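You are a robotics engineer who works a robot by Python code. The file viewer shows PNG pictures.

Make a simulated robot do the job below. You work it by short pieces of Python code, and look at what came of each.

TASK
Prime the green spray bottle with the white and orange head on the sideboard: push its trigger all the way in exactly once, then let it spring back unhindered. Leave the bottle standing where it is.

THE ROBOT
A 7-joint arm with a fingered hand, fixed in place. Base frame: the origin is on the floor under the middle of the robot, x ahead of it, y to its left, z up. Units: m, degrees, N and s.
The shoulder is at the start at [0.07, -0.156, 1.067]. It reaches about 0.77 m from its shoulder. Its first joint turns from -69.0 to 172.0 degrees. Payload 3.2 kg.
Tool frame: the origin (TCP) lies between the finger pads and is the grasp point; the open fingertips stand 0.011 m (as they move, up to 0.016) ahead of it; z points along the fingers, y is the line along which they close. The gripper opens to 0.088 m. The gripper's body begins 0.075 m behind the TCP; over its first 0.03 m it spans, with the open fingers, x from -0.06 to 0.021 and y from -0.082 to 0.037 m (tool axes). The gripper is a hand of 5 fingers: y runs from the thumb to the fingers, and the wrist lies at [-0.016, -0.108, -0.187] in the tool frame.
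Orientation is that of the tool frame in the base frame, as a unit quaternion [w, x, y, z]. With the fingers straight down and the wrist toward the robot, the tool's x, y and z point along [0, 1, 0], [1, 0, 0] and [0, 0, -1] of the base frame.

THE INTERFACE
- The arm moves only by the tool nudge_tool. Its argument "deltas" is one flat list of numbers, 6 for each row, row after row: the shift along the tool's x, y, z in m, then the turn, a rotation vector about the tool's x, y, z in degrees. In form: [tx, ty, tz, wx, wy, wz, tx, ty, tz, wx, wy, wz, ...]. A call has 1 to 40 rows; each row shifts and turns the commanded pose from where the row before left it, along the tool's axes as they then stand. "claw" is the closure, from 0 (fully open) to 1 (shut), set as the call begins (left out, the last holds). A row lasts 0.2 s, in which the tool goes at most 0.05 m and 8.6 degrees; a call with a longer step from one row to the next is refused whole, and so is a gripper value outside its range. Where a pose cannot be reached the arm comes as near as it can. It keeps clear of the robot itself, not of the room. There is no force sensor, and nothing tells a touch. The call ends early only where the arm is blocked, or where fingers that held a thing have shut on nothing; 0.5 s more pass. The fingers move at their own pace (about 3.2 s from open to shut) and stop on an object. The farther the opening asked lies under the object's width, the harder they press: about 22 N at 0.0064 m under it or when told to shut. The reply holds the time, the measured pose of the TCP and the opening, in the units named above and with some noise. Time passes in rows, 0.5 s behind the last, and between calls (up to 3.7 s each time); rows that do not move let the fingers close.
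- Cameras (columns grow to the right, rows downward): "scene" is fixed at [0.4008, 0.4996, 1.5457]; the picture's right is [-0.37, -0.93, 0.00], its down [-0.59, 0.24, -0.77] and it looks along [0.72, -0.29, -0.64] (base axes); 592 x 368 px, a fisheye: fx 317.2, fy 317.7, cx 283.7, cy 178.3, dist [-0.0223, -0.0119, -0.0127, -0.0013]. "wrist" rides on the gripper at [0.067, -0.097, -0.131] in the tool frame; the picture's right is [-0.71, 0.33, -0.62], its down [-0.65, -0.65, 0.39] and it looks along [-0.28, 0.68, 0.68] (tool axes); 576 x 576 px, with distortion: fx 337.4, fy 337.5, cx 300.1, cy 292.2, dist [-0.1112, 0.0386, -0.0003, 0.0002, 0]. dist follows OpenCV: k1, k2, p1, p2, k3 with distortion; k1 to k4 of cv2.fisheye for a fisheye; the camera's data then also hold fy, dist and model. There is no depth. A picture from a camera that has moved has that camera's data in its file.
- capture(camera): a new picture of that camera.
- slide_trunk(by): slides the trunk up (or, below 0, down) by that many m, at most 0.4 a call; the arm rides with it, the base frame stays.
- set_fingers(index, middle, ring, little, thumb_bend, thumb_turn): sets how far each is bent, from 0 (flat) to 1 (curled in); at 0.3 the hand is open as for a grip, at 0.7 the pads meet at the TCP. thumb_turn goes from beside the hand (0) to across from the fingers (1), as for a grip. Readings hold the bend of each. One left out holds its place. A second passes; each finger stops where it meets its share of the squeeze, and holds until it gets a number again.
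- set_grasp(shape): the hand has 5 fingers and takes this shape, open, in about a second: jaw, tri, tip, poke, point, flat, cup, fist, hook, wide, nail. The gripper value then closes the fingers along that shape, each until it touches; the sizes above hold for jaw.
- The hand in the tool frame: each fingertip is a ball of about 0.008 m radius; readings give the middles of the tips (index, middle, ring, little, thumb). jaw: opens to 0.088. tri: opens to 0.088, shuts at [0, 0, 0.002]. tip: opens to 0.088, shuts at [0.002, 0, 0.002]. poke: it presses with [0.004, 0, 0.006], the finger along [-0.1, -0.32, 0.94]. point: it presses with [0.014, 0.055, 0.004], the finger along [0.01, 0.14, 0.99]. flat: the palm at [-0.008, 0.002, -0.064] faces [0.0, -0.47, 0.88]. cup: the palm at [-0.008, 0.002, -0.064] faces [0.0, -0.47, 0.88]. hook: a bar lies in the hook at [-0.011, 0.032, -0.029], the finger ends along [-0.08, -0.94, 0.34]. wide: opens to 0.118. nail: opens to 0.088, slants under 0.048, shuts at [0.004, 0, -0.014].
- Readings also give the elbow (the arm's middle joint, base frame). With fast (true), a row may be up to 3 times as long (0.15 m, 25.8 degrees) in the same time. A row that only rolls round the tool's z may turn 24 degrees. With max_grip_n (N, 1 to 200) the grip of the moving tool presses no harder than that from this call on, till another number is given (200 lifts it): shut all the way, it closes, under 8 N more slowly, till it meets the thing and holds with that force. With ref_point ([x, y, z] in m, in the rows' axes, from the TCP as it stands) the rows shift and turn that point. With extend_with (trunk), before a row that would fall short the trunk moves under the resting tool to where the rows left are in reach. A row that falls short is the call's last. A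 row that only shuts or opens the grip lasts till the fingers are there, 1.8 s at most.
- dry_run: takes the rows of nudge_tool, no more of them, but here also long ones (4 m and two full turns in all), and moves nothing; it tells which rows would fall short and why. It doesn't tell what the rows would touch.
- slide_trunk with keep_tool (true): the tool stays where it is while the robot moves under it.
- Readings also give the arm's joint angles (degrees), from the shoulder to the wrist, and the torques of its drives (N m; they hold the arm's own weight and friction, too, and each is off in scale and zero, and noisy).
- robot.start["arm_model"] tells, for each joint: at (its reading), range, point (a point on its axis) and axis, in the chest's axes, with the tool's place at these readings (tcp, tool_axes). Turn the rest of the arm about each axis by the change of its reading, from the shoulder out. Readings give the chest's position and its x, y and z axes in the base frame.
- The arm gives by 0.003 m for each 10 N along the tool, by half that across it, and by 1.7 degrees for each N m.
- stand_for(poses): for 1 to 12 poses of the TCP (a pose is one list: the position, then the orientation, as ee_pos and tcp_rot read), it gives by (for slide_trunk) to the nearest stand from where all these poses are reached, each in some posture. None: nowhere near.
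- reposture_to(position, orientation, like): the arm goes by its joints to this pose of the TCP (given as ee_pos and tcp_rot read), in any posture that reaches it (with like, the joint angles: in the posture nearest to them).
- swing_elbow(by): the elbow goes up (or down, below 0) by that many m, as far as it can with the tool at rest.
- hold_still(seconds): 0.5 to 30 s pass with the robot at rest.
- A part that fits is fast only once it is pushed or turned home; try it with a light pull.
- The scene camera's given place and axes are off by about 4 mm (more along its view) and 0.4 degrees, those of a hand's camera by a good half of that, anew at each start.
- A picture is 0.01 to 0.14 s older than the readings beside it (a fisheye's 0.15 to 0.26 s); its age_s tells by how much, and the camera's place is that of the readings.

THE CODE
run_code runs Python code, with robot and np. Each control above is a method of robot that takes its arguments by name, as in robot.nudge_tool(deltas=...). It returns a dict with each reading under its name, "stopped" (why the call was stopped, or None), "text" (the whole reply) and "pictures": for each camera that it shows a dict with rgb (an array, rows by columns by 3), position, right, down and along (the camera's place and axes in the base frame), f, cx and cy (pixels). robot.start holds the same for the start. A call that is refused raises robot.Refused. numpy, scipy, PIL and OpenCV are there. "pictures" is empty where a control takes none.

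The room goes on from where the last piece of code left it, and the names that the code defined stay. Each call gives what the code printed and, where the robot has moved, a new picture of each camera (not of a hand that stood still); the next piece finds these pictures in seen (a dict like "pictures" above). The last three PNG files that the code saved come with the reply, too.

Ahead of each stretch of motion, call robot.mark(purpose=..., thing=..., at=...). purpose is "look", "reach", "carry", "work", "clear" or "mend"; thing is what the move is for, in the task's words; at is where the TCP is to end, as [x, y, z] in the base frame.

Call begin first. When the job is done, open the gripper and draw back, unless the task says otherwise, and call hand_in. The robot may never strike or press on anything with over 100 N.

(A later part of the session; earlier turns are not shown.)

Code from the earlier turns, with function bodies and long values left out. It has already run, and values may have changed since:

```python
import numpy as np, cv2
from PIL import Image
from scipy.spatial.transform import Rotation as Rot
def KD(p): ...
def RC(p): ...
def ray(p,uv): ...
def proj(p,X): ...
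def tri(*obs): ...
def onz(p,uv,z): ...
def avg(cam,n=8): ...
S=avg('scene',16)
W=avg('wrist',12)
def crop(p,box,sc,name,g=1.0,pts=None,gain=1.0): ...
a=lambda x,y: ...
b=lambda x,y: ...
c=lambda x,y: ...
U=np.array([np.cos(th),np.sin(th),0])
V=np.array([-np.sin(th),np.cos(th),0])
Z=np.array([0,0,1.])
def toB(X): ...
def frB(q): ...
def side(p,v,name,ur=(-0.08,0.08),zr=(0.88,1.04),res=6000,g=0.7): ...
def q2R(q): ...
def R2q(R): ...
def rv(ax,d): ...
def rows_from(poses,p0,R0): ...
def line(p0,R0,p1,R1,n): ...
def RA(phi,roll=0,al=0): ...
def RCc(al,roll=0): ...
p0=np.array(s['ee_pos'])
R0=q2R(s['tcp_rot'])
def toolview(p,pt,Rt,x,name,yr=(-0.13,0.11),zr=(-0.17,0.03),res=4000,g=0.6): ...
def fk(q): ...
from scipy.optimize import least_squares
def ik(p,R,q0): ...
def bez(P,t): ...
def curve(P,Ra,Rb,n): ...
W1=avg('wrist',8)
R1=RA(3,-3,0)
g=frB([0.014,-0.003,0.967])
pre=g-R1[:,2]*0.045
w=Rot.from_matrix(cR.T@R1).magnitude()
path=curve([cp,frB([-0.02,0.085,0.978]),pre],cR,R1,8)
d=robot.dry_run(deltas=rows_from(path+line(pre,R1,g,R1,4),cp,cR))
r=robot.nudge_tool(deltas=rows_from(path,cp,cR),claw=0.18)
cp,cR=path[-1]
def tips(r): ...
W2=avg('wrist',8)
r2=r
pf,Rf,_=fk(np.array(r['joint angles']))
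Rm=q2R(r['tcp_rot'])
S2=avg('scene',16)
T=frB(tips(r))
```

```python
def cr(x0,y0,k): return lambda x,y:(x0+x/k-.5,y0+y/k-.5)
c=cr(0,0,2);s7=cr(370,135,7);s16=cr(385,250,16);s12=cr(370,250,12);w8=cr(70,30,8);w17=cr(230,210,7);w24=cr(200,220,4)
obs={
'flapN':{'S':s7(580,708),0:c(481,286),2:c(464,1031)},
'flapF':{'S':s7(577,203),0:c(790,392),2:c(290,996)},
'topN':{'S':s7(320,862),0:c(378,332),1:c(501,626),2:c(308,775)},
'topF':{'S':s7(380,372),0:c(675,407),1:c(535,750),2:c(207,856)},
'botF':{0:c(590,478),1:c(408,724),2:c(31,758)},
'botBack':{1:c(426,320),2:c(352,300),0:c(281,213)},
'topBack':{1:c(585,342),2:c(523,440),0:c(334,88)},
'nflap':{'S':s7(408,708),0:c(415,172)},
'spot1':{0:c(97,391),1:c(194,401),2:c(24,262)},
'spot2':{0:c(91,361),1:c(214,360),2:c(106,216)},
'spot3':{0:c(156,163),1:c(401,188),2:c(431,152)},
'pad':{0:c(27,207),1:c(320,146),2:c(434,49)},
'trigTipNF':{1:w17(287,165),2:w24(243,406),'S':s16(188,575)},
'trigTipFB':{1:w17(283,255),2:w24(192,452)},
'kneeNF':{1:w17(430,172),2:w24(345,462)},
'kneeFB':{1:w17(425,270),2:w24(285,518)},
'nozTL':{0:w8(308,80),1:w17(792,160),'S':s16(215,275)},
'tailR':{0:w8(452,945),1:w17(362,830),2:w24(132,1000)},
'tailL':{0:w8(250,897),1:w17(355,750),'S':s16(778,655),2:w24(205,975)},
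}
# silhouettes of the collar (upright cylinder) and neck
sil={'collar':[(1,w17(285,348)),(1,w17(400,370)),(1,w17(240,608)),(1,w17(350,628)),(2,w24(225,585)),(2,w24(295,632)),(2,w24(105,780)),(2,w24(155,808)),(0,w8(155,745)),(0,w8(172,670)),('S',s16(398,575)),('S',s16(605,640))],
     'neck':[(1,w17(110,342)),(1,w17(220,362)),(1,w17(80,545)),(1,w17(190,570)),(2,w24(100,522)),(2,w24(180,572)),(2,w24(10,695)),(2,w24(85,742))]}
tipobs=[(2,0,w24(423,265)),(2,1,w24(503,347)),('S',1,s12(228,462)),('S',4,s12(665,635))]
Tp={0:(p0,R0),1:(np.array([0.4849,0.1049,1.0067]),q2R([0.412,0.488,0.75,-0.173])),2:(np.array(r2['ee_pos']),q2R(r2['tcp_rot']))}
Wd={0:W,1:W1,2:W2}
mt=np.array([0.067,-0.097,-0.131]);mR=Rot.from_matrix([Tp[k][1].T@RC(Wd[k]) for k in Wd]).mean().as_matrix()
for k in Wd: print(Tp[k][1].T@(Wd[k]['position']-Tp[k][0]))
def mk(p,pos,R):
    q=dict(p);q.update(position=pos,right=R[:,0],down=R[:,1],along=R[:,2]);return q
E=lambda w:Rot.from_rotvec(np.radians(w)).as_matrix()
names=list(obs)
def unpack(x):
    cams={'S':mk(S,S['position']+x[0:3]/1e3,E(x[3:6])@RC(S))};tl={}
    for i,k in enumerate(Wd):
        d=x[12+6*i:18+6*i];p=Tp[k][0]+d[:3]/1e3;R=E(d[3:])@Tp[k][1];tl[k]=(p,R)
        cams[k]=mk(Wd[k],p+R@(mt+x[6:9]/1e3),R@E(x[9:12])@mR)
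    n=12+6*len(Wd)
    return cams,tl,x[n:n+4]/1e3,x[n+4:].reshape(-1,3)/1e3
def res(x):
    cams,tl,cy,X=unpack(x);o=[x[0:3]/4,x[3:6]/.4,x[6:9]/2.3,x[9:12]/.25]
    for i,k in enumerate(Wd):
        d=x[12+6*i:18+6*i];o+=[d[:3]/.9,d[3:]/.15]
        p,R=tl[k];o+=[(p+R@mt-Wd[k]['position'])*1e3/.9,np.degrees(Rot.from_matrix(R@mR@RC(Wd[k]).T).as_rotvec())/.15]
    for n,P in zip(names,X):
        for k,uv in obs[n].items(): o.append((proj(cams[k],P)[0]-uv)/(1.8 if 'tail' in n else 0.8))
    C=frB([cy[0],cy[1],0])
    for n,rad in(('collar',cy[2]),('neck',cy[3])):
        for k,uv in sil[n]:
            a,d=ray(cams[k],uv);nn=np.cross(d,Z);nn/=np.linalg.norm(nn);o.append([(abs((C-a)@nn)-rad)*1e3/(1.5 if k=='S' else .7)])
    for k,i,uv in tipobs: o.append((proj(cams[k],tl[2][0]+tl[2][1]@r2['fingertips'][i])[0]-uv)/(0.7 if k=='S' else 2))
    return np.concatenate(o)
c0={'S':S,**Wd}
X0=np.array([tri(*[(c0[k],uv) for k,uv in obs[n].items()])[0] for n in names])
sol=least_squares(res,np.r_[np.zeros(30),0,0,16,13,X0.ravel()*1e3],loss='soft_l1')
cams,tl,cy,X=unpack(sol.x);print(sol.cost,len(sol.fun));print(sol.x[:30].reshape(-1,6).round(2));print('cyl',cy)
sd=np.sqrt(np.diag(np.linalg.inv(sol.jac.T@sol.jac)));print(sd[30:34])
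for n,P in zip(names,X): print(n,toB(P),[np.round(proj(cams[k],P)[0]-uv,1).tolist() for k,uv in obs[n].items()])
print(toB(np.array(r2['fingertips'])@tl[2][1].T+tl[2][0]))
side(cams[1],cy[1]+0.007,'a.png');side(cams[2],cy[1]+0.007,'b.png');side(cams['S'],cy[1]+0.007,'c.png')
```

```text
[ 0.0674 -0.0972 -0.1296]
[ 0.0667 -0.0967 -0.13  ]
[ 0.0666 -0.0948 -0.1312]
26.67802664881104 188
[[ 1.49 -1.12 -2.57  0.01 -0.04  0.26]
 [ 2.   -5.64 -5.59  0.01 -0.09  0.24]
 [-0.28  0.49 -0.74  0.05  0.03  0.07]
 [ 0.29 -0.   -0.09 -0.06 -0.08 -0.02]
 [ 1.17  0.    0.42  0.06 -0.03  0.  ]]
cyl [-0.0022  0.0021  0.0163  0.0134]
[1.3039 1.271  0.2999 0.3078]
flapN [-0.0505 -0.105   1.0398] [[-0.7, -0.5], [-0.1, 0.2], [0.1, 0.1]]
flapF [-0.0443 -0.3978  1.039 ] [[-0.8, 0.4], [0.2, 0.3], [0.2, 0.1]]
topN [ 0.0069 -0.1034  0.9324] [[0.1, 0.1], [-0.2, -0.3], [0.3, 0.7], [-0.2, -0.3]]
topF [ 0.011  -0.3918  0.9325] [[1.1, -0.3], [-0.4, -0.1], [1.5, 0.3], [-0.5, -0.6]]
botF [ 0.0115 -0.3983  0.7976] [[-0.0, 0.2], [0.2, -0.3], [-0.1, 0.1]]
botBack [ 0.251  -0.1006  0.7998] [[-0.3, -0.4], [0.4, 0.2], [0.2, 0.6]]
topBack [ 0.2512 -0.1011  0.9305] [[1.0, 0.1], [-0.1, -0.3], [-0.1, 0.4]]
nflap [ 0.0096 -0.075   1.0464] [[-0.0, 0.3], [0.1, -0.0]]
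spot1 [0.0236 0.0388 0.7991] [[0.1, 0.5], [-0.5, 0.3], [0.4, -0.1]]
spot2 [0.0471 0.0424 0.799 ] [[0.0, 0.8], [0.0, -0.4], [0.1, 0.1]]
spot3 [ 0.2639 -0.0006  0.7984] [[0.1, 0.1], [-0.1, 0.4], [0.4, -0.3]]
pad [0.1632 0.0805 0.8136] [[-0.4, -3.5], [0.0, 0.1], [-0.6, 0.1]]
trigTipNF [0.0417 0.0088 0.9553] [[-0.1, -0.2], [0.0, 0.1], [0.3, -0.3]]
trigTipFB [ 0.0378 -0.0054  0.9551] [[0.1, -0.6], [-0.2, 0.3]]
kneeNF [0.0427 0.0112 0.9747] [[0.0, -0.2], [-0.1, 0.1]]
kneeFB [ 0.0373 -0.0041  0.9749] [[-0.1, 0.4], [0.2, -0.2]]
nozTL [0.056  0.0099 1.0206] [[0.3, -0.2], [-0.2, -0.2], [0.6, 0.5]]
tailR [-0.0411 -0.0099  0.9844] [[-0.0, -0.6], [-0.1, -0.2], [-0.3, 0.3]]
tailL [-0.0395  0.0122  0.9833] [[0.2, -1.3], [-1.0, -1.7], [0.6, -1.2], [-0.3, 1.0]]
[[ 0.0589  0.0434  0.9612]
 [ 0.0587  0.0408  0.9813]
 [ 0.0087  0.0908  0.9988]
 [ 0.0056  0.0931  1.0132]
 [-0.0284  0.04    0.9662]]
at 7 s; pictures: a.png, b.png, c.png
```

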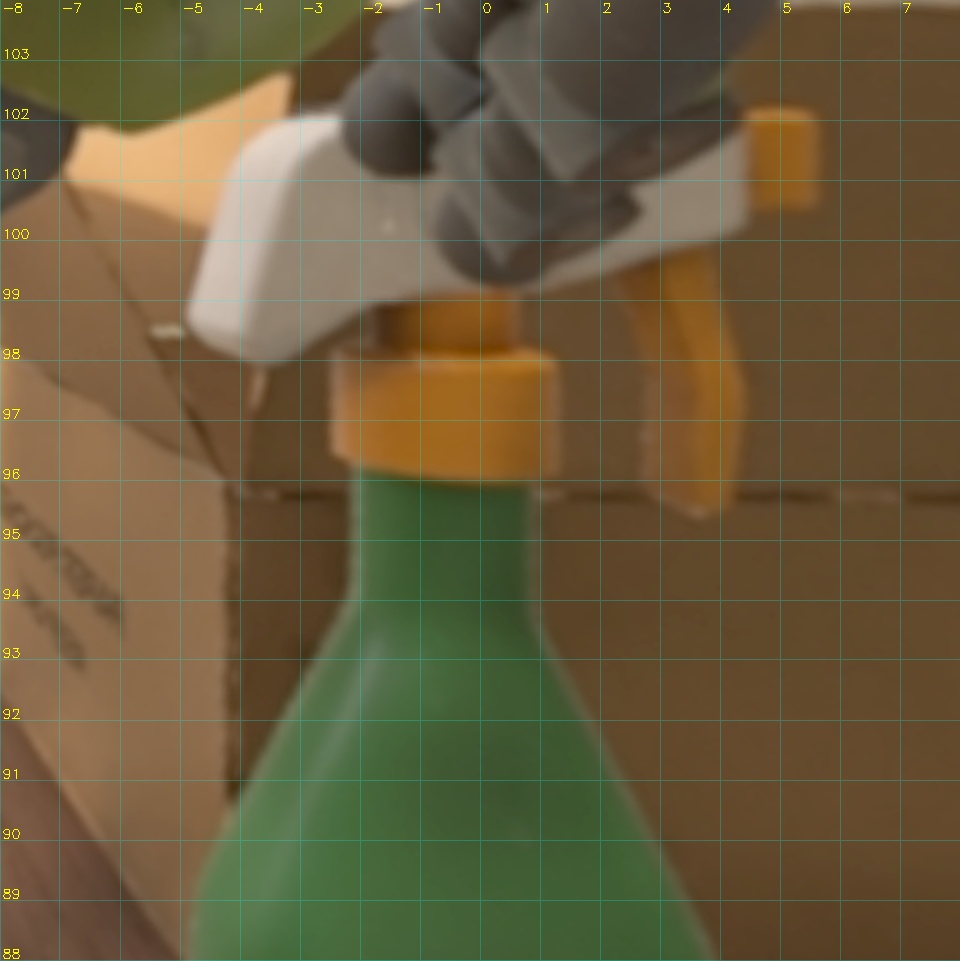

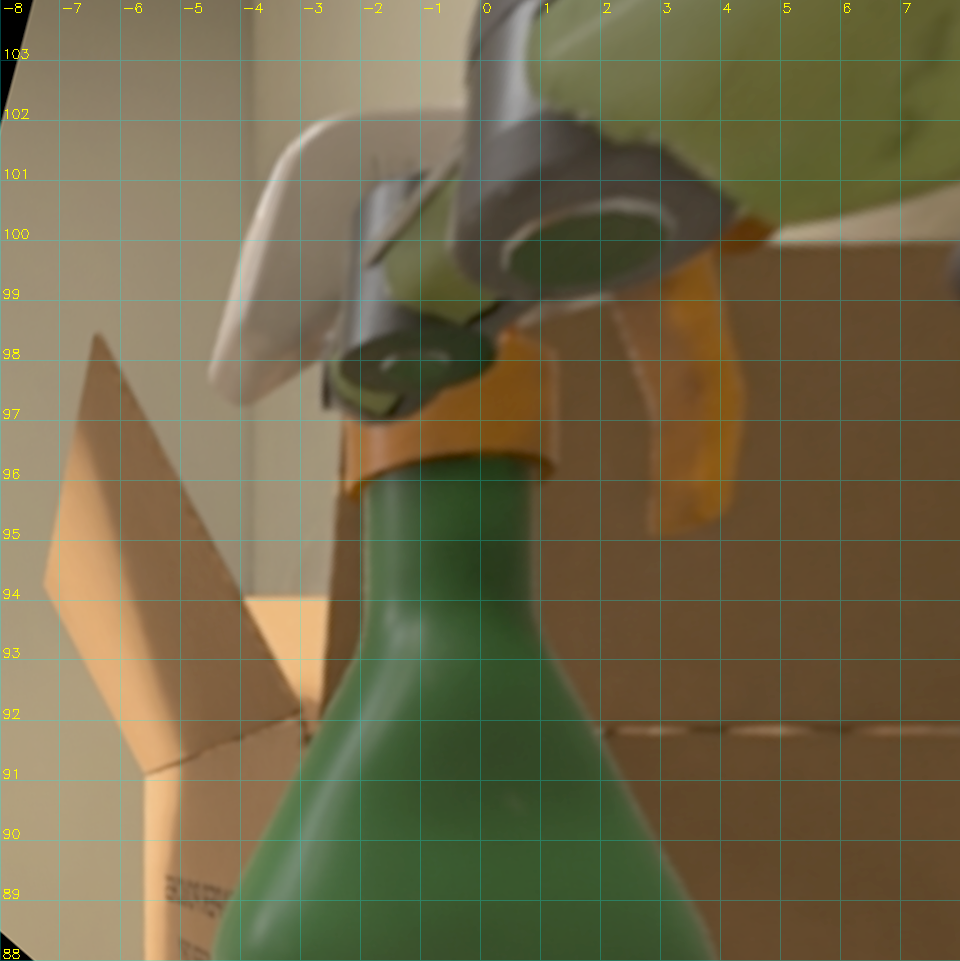

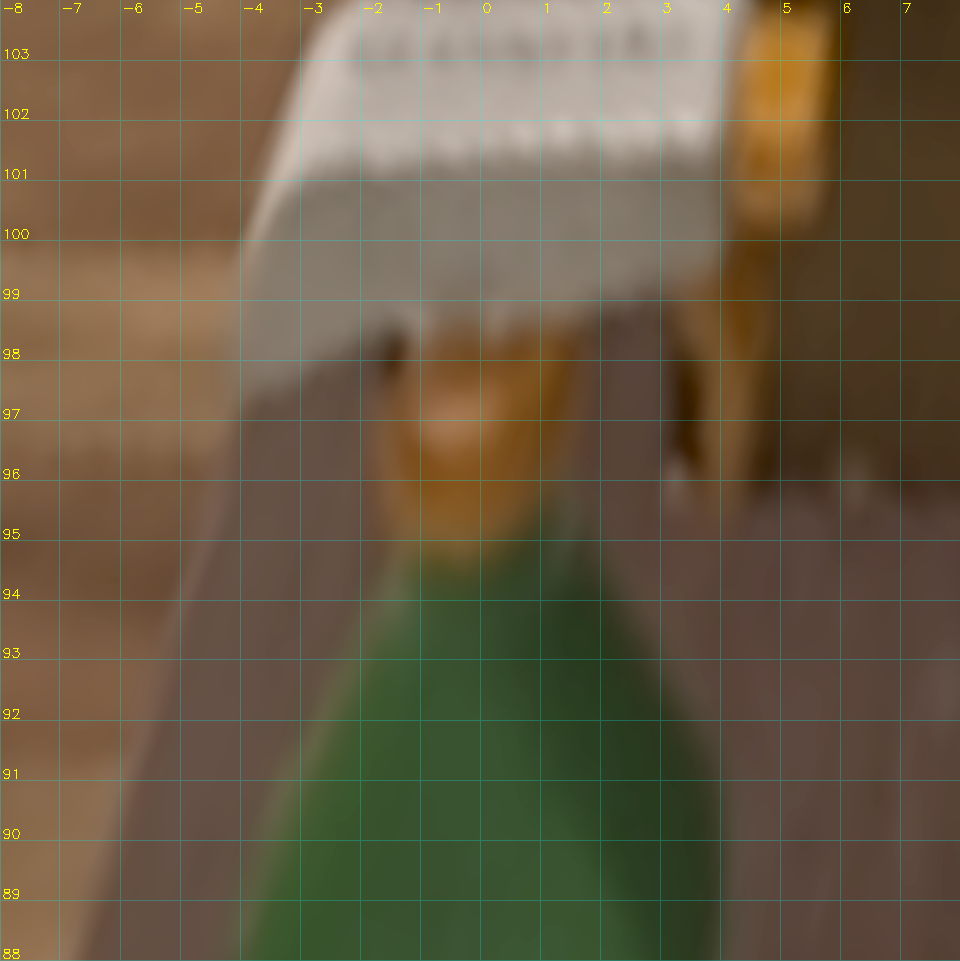

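```python
g=frB([0.0137,-0.001,0.9698])
robot.mark(purpose='reach',thing='trigger of the green spray bottle',at=[float(x) for x in g])
path=curve([cp,g],cR,cR,6)
r=robot.nudge_tool(deltas=rows_from(path,cp,cR));print(r['text'])
cp,cR=path[-1];print(toB(cp),toB(r['ee_pos']));print(tips(r))
xs=sol.x.copy()
def fixW(p,r):
    R=q2R(r['tcp_rot']);pos=0.5*(np.array(r['ee_pos'])+R@mt+p['position'])+R@xs[6:9]/1e3
    Rt=Rot.from_matrix([R,RC(p)@mR.T]).mean().as_matrix()
    return mk(p,pos,Rt@E(xs[9:12])@mR)
def fixS(p): return mk(p,cams['S']['position'],RC(cams['S']))
r3=r;W3=fixW(avg('wrist',8),r);S3=fixS(avg('scene',12))
T=frB(tips(r))
crop(S3,(370,250,450,330),12,'a.png',0.6,pts=T[[0,1,4]])
crop(W3,(200,220,400,490),4,'b.png',0.7,pts=np.r_[T[[0,1,4]],X[12:16]])
side(W3,0.009,'c.png')
```

```text
time_s: 8.9
ee_pos: [0.6156, 0.1174, 0.9713]
tcp_rot: [0.642, 0.298, 0.661, -0.249]
opening: 0.0747
shape: tri
bend: [0.38, 0.37, 0.96, 0.96, 0.36, 0.98]
fingertips: [[0.0102, 0.043, 0.0008], [-0.01, 0.0439, 0.0024], [-0.0276, -0.0047, -0.0489], [-0.042, -0.007, -0.052], [0.0002, -0.0439, 0.0031]]
joint angles: [105.2, -11.5, 58.3, 73.0, 24.0, 82.7, -148.7]
joint torques: [12.17, 2.95, 4.4, -3.39, -0.99, 0.54, 0.08]
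elbow: [0.3043, -0.0814, 1.1173]
joints allow a turn about the tool's z of: [40.0, -20.0]
trunk travel left (down, up): [-0.693, 0.147]
chest position: [0.0011, 0.0002, 1.0677]
chest axes: [[1.0, 0.0, -0.001], [0.0, 1.0, 0.0002], [0.001, -0.0002, 1.0]]
[ 0.0137 -0.001   0.9698] [ 0.0147 -0.      0.9713]
[[ 0.0582 -0.      0.9634]
 [ 0.058  -0.0027  0.9835]
 [ 0.0081  0.0473  1.0011]
 [ 0.005   0.0497  1.0155]
 [-0.0291 -0.0034  0.9686]]
at 9 s; pictures: scene, wrist, a.png, b.png, c.png
```

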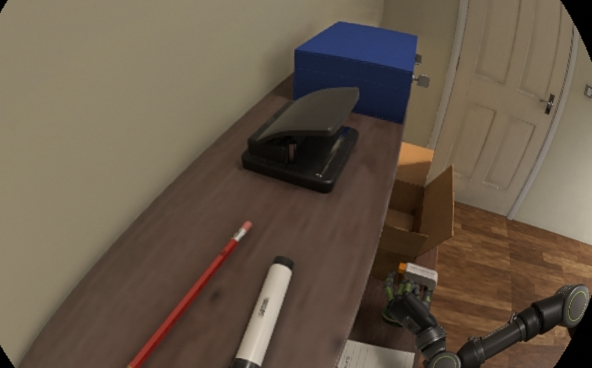

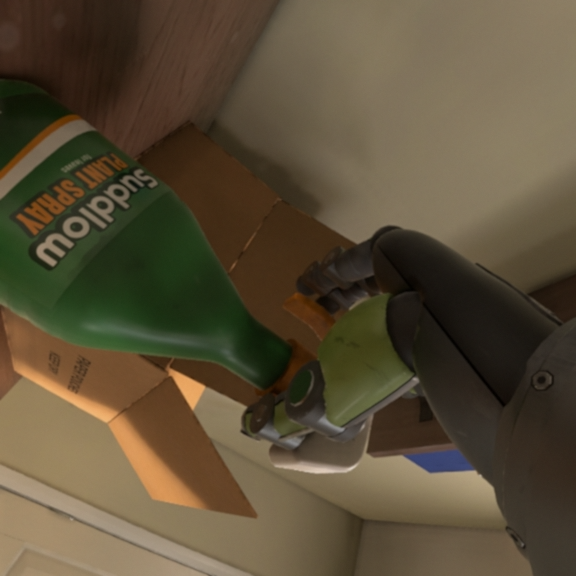

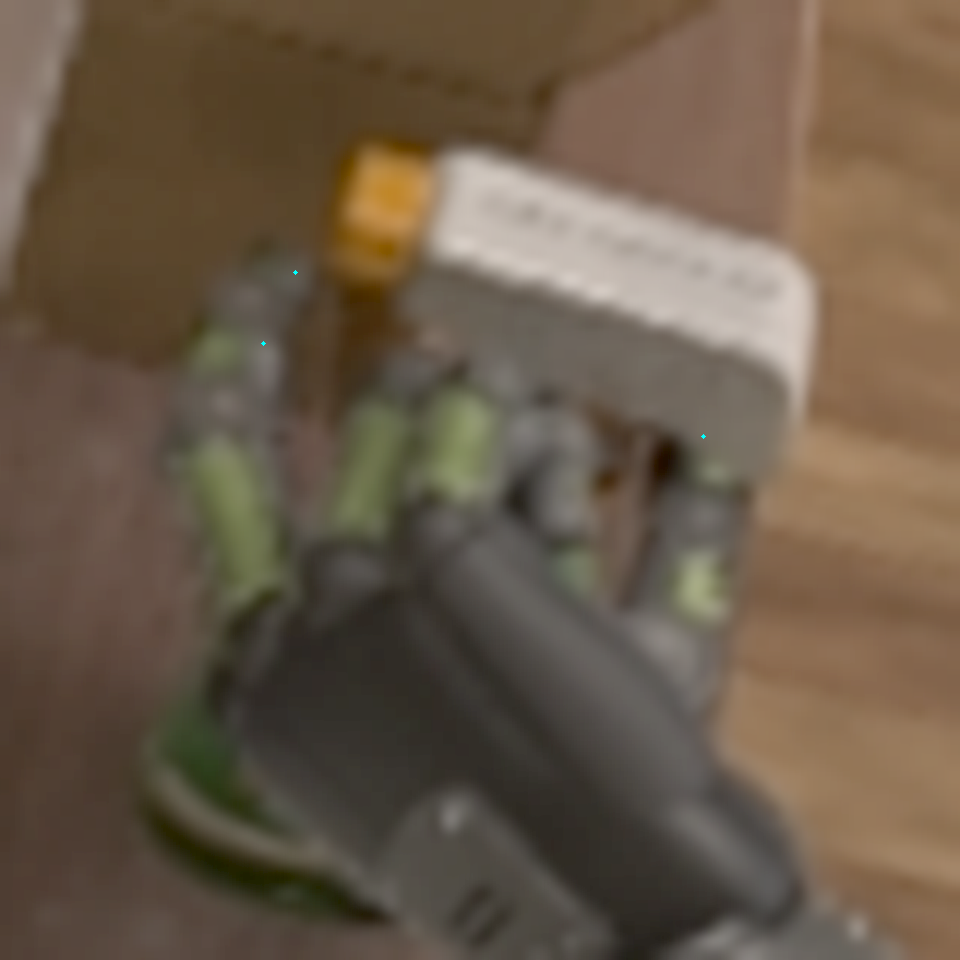

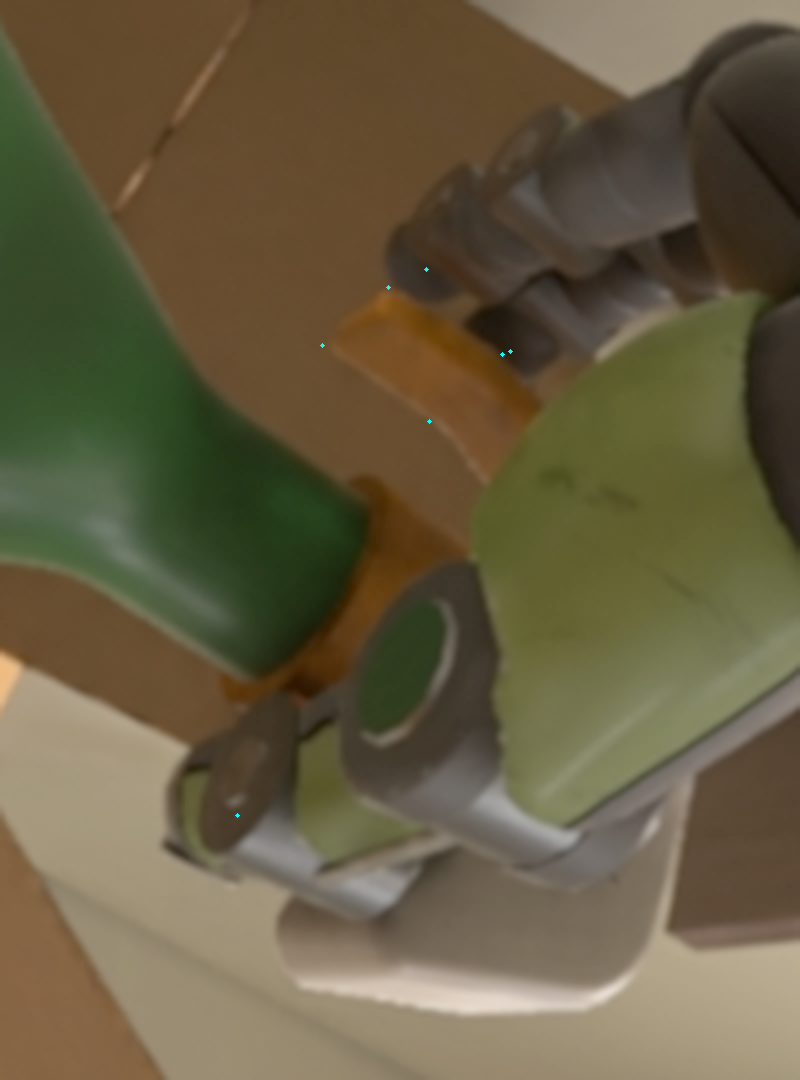

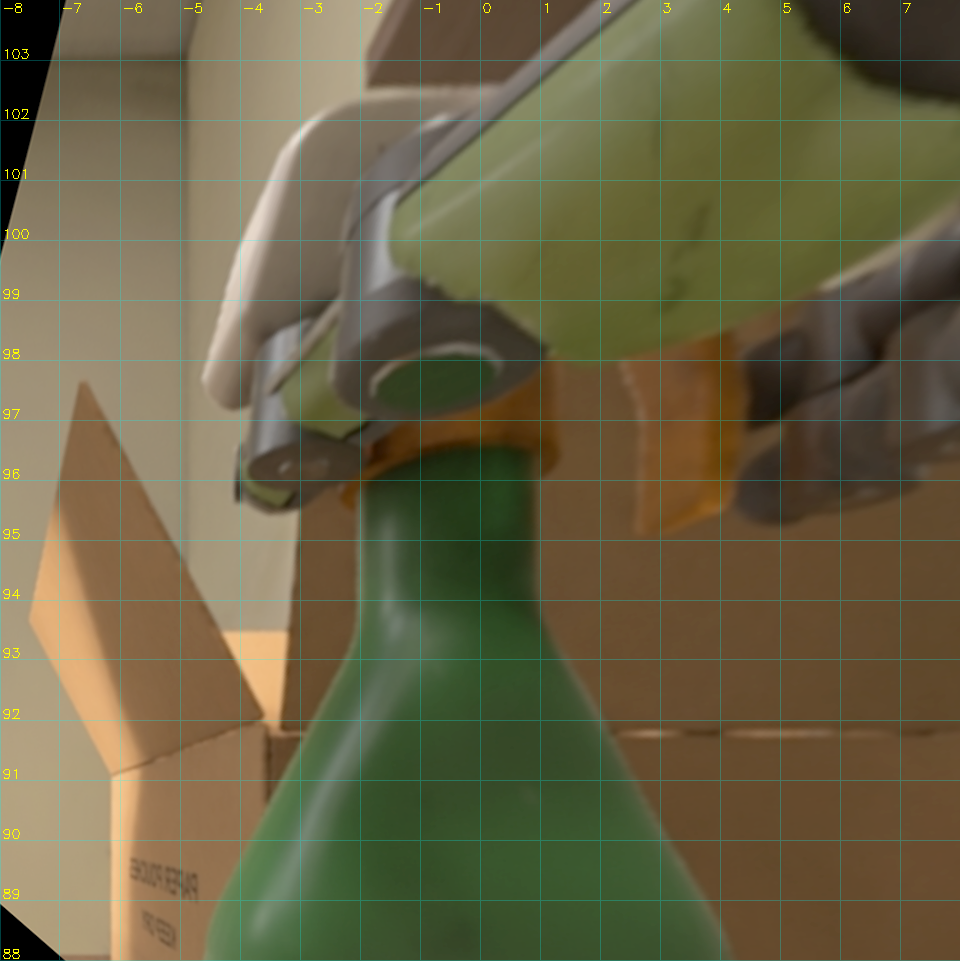

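```python
r=robot.set_fingers(index=0.44,middle=0.42,thumb_bend=0.39);print(r['text']);print(tips(r))
def look(r):
    w=fixW(avg('wrist',8),r);s_=fixS(avg('scene',12));T=frB(tips(r))
    crop(s_,(370,250,450,330),12,'a.png',0.6,pts=T[[0,1,4]])
    crop(w,(200,220,400,490),4,'b.png',0.6,pts=T[[0,1,4]])
    side(w,0.009,'c.png',g=0.6);return w,s_
r4=r;W4,S4=look(r)
```

```text
time_s: 10.2
ee_pos: [0.6154, 0.1176, 0.9713]
tcp_rot: [0.642, 0.298, 0.661, -0.249]
opening: 0.0652
shape: fingers
bend: [0.43, 0.42, 0.96, 0.96, 0.4, 0.98]
fingertips: [[0.0086, 0.0379, 0.0016], [-0.0101, 0.0396, 0.0035], [-0.0276, -0.0047, -0.0489], [-0.042, -0.007, -0.052], [0.0, -0.0421, 0.0013]]
joint angles: [105.2, -11.5, 58.3, 73.0, 24.0, 82.8, -148.7]
joint torques: [12.03, 2.98, 4.22, -3.23, -1.07, 0.5, 0.07]
elbow: [0.3043, -0.0814, 1.1173]
trunk travel left (down, up): [-0.693, 0.147]
chest position: [0.001, 0.0003, 1.0677]
chest axes: [[1.0, 0.0, -0.001], [0.0, 1.0, 0.0001], [0.001, -0.0001, 1.0]]
[[ 0.053  -0.0006  0.9647]
 [ 0.0537 -0.0035  0.9833]
 [ 0.0081  0.0476  1.0011]
 [ 0.005   0.05    1.0155]
 [-0.0273 -0.0013  0.969 ]]
at 10 s; pictures: scene, wrist, a.png, b.png, c.png
```

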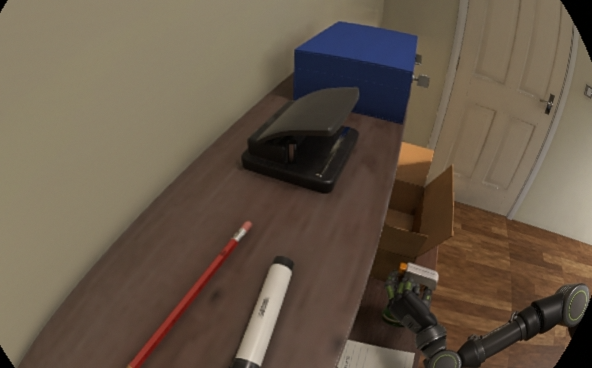

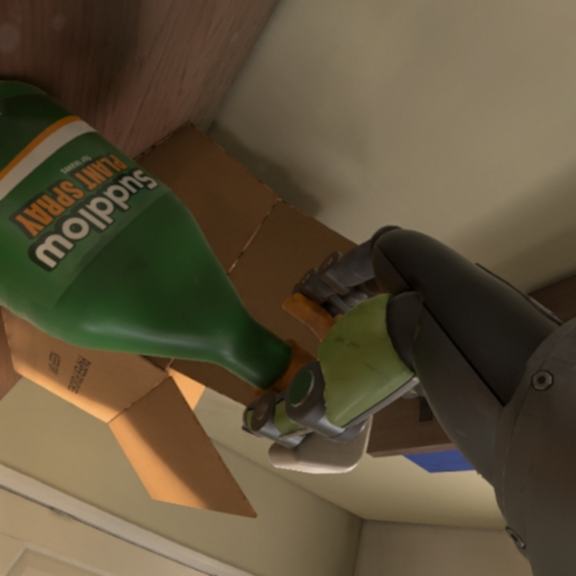

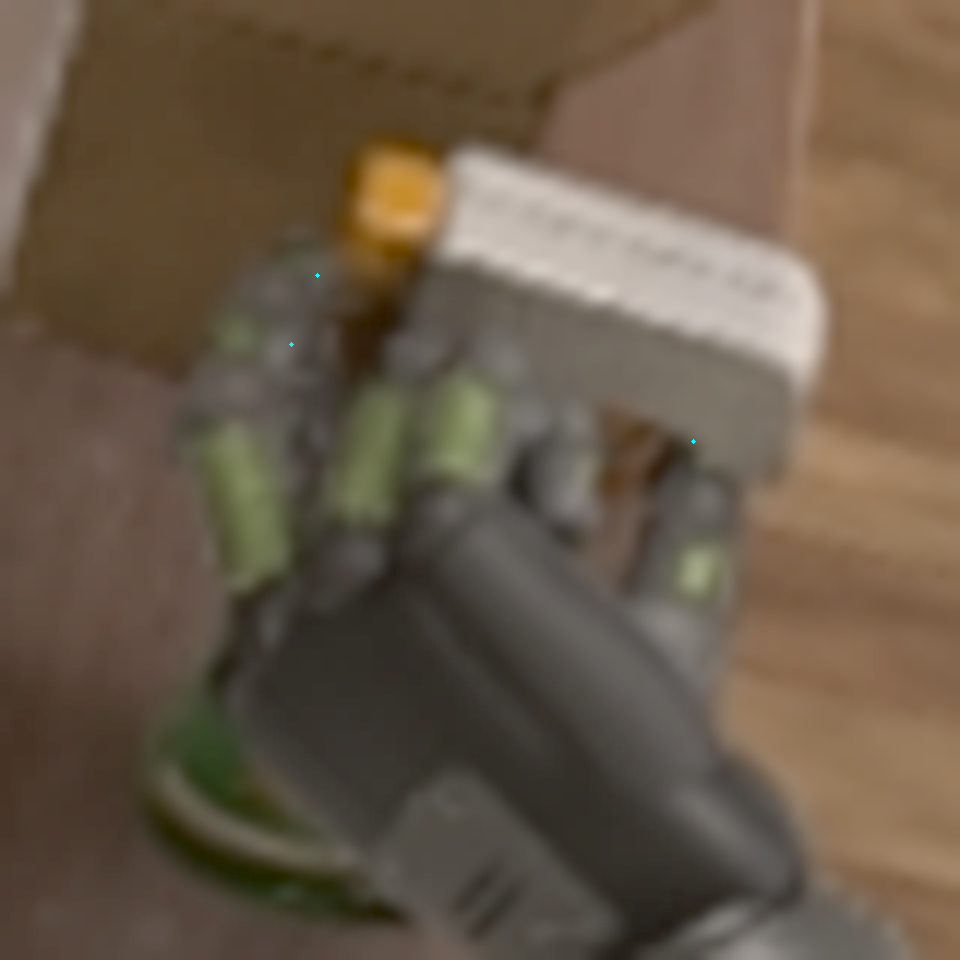

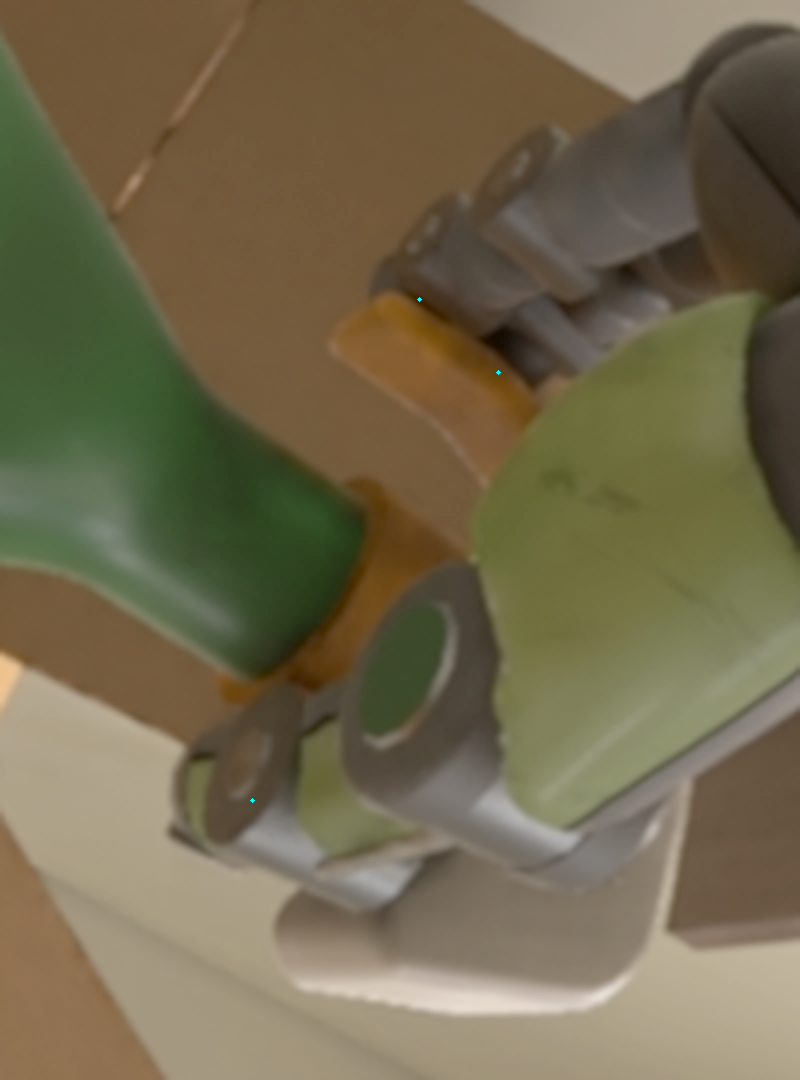

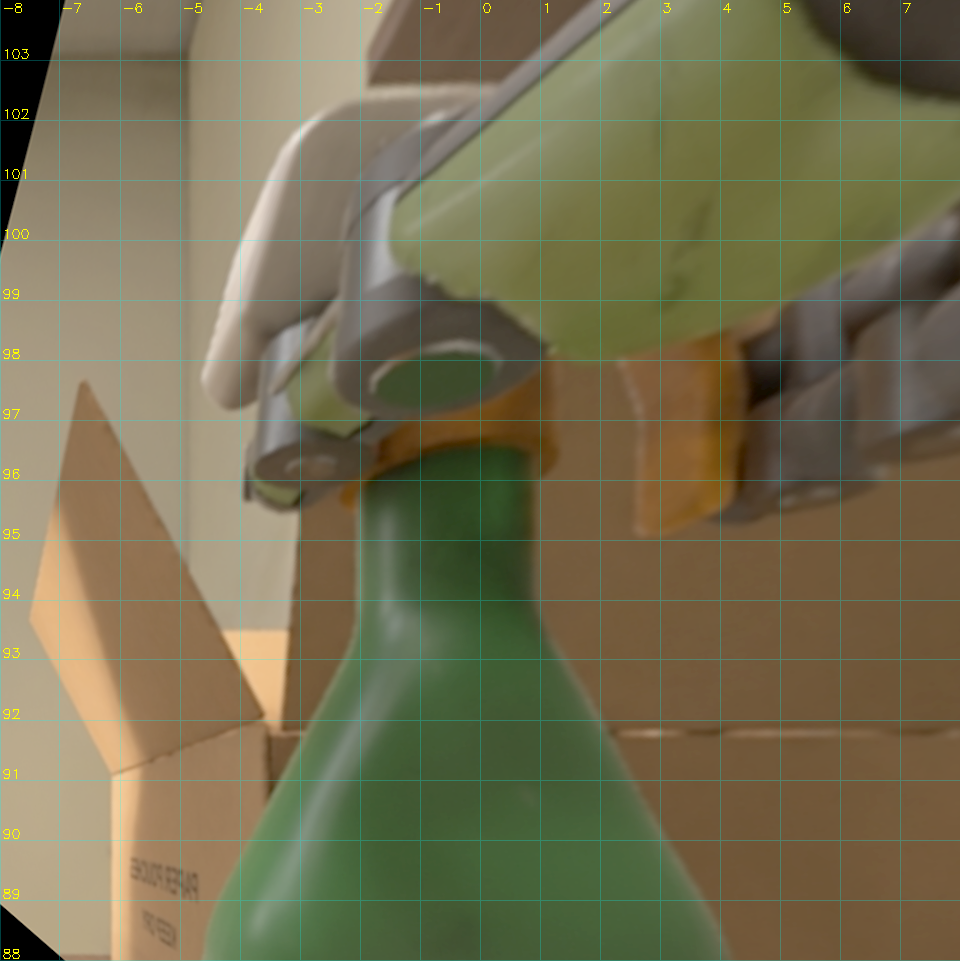

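```python
robot.mark(purpose='work',thing='trigger of the green spray bottle',at=[float(x) for x in g])
r=robot.set_fingers(index=0.75,middle=0.65,thumb_bend=0.42);print(r['text']);print(tips(r))
r5=r;W5,S5=look(r)
```

```text
time_s: 11.5
ee_pos: [0.6154, 0.1173, 0.971]
tcp_rot: [0.642, 0.298, 0.661, -0.25]
opening: 0.0476
shape: fingers
bend: [0.58, 0.5, 0.96, 0.96, 0.43, 0.99]
fingertips: [[0.0131, 0.021, 0.0036], [-0.0084, 0.0286, 0.0062], [-0.0276, -0.0047, -0.0489], [-0.042, -0.007, -0.052], [-0.0002, -0.0398, 0.0028]]
joint angles: [105.2, -11.5, 58.3, 73.0, 24.1, 82.7, -148.8]
joint torques: [11.63, 1.99, 4.19, -4.05, -1.11, 0.43, 0.09]
elbow: [0.3043, -0.0814, 1.1173]
trunk travel left (down, up): [-0.693, 0.147]
chest position: [0.001, 0.0002, 1.0676]
chest axes: [[1.0, -0.0001, -0.001], [0.0001, 1.0, 0.0001], [0.001, -0.0001, 1.0]]
[[ 0.0362 -0.0028  0.9588]
 [ 0.0427 -0.0064  0.9806]
 [ 0.008   0.0474  1.0008]
 [ 0.0049  0.0498  1.0152]
 [-0.0252 -0.003   0.969 ]]
at 12 s; pictures: scene, wrist, a.png, b.png, c.png
```

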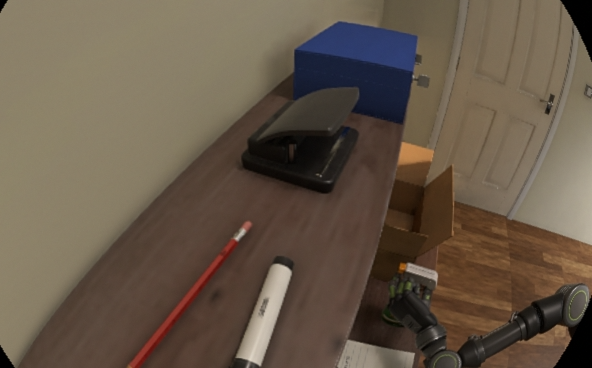

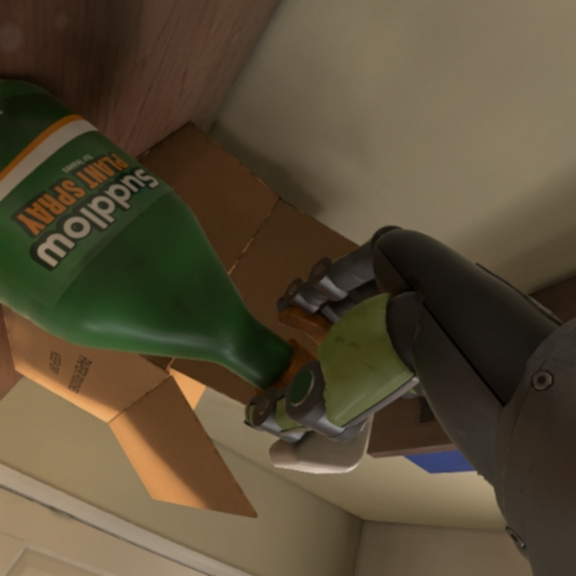

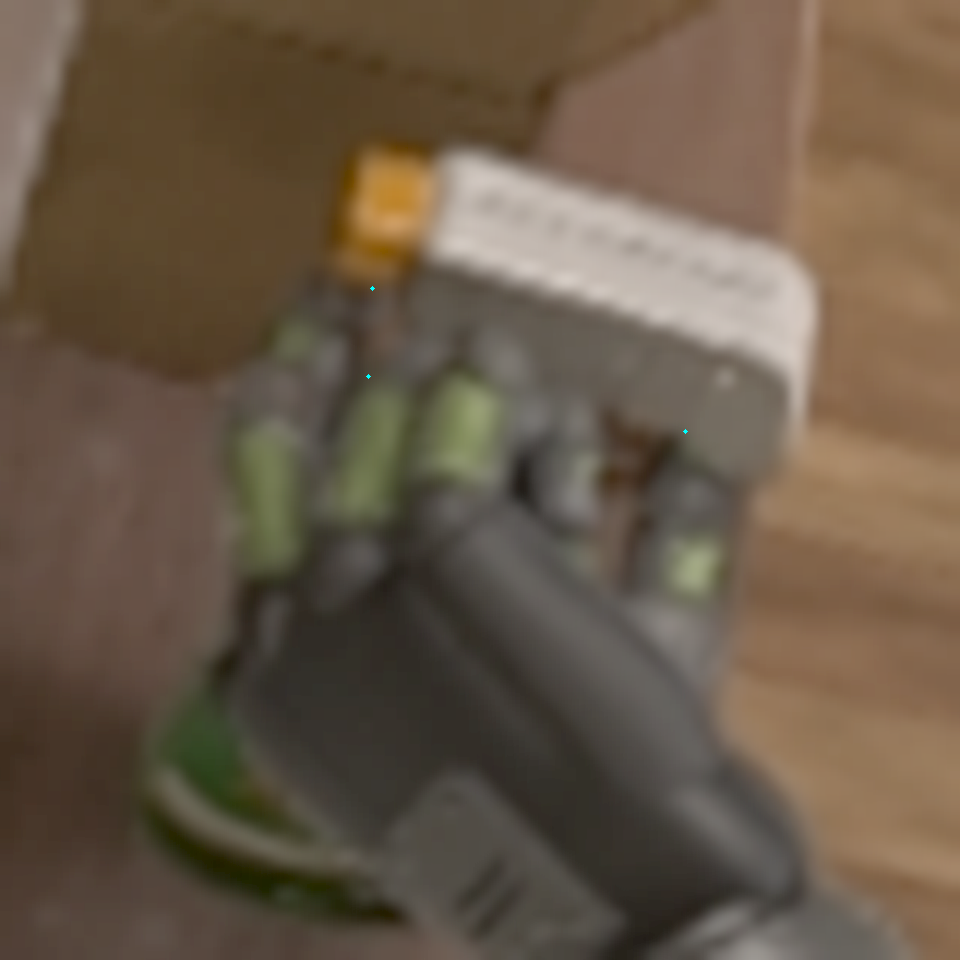

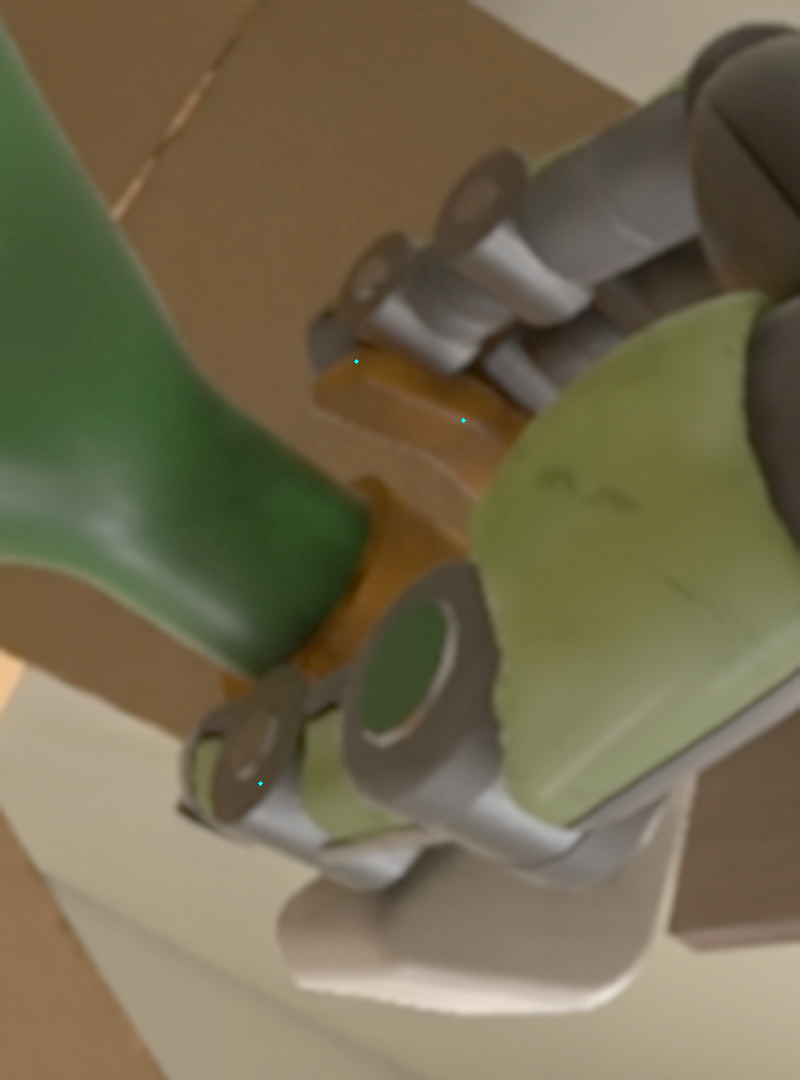

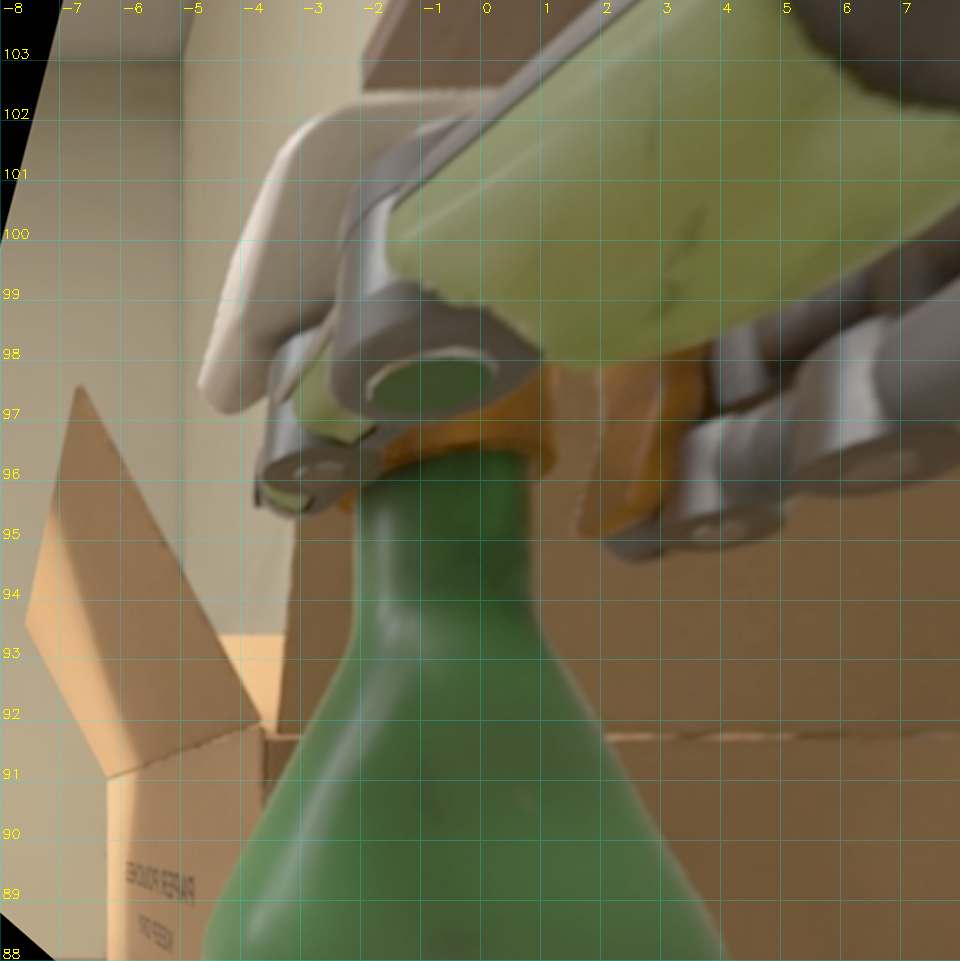

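```python
r=robot.hold_still(seconds=1.0);print(r['text']);print(tips(r))
r6=r;W6,S6=look(r)
def strip(ws,name,box=(268,280,348,360),k=6):
    ims=[(np.clip((cv2.resize(w['rgb'][box[1]:box[3],box[0]:box[2]],None,fx=k,fy=k,interpolation=cv2.INTER_CUBIC)/255.)**0.7*1.3,0,1)*255).astype(np.uint8) for w in ws]
    Image.fromarray(np.hstack(ims)).save(name)
strip([W4,W5,W6],'a.png')
```

```text
time_s: 12.5
ee_pos: [0.6156, 0.1175, 0.9711]
tcp_rot: [0.642, 0.298, 0.661, -0.25]
opening: 0.0478
shape: fingers
bend: [0.58, 0.5, 0.96, 0.96, 0.43, 0.99]
fingertips: [[0.0131, 0.021, 0.0036], [-0.0084, 0.0286, 0.0062], [-0.0276, -0.0047, -0.0489], [-0.042, -0.007, -0.052], [-0.0002, -0.0398, 0.0028]]
joint angles: [105.2, -11.5, 58.3, 72.9, 24.1, 82.7, -148.8]
joint torques: [12.14, 2.43, 4.44, -3.75, -1.25, 0.44, 0.12]
elbow: [0.3043, -0.0814, 1.1173]
trunk travel left (down, up): [-0.693, 0.147]
chest position: [0.0011, 0.0002, 1.0677]
chest axes: [[1.0, 0.0, -0.0011], [0.0, 1.0, 0.0002], [0.0011, -0.0002, 1.0]]
[[ 0.0365 -0.0028  0.9589]
 [ 0.043  -0.0064  0.9807]
 [ 0.0083  0.0474  1.0009]
 [ 0.0052  0.0498  1.0153]
 [-0.025  -0.003   0.9691]]
at 13 s; pictures: scene, wrist, b.png, c.png, a.png
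```

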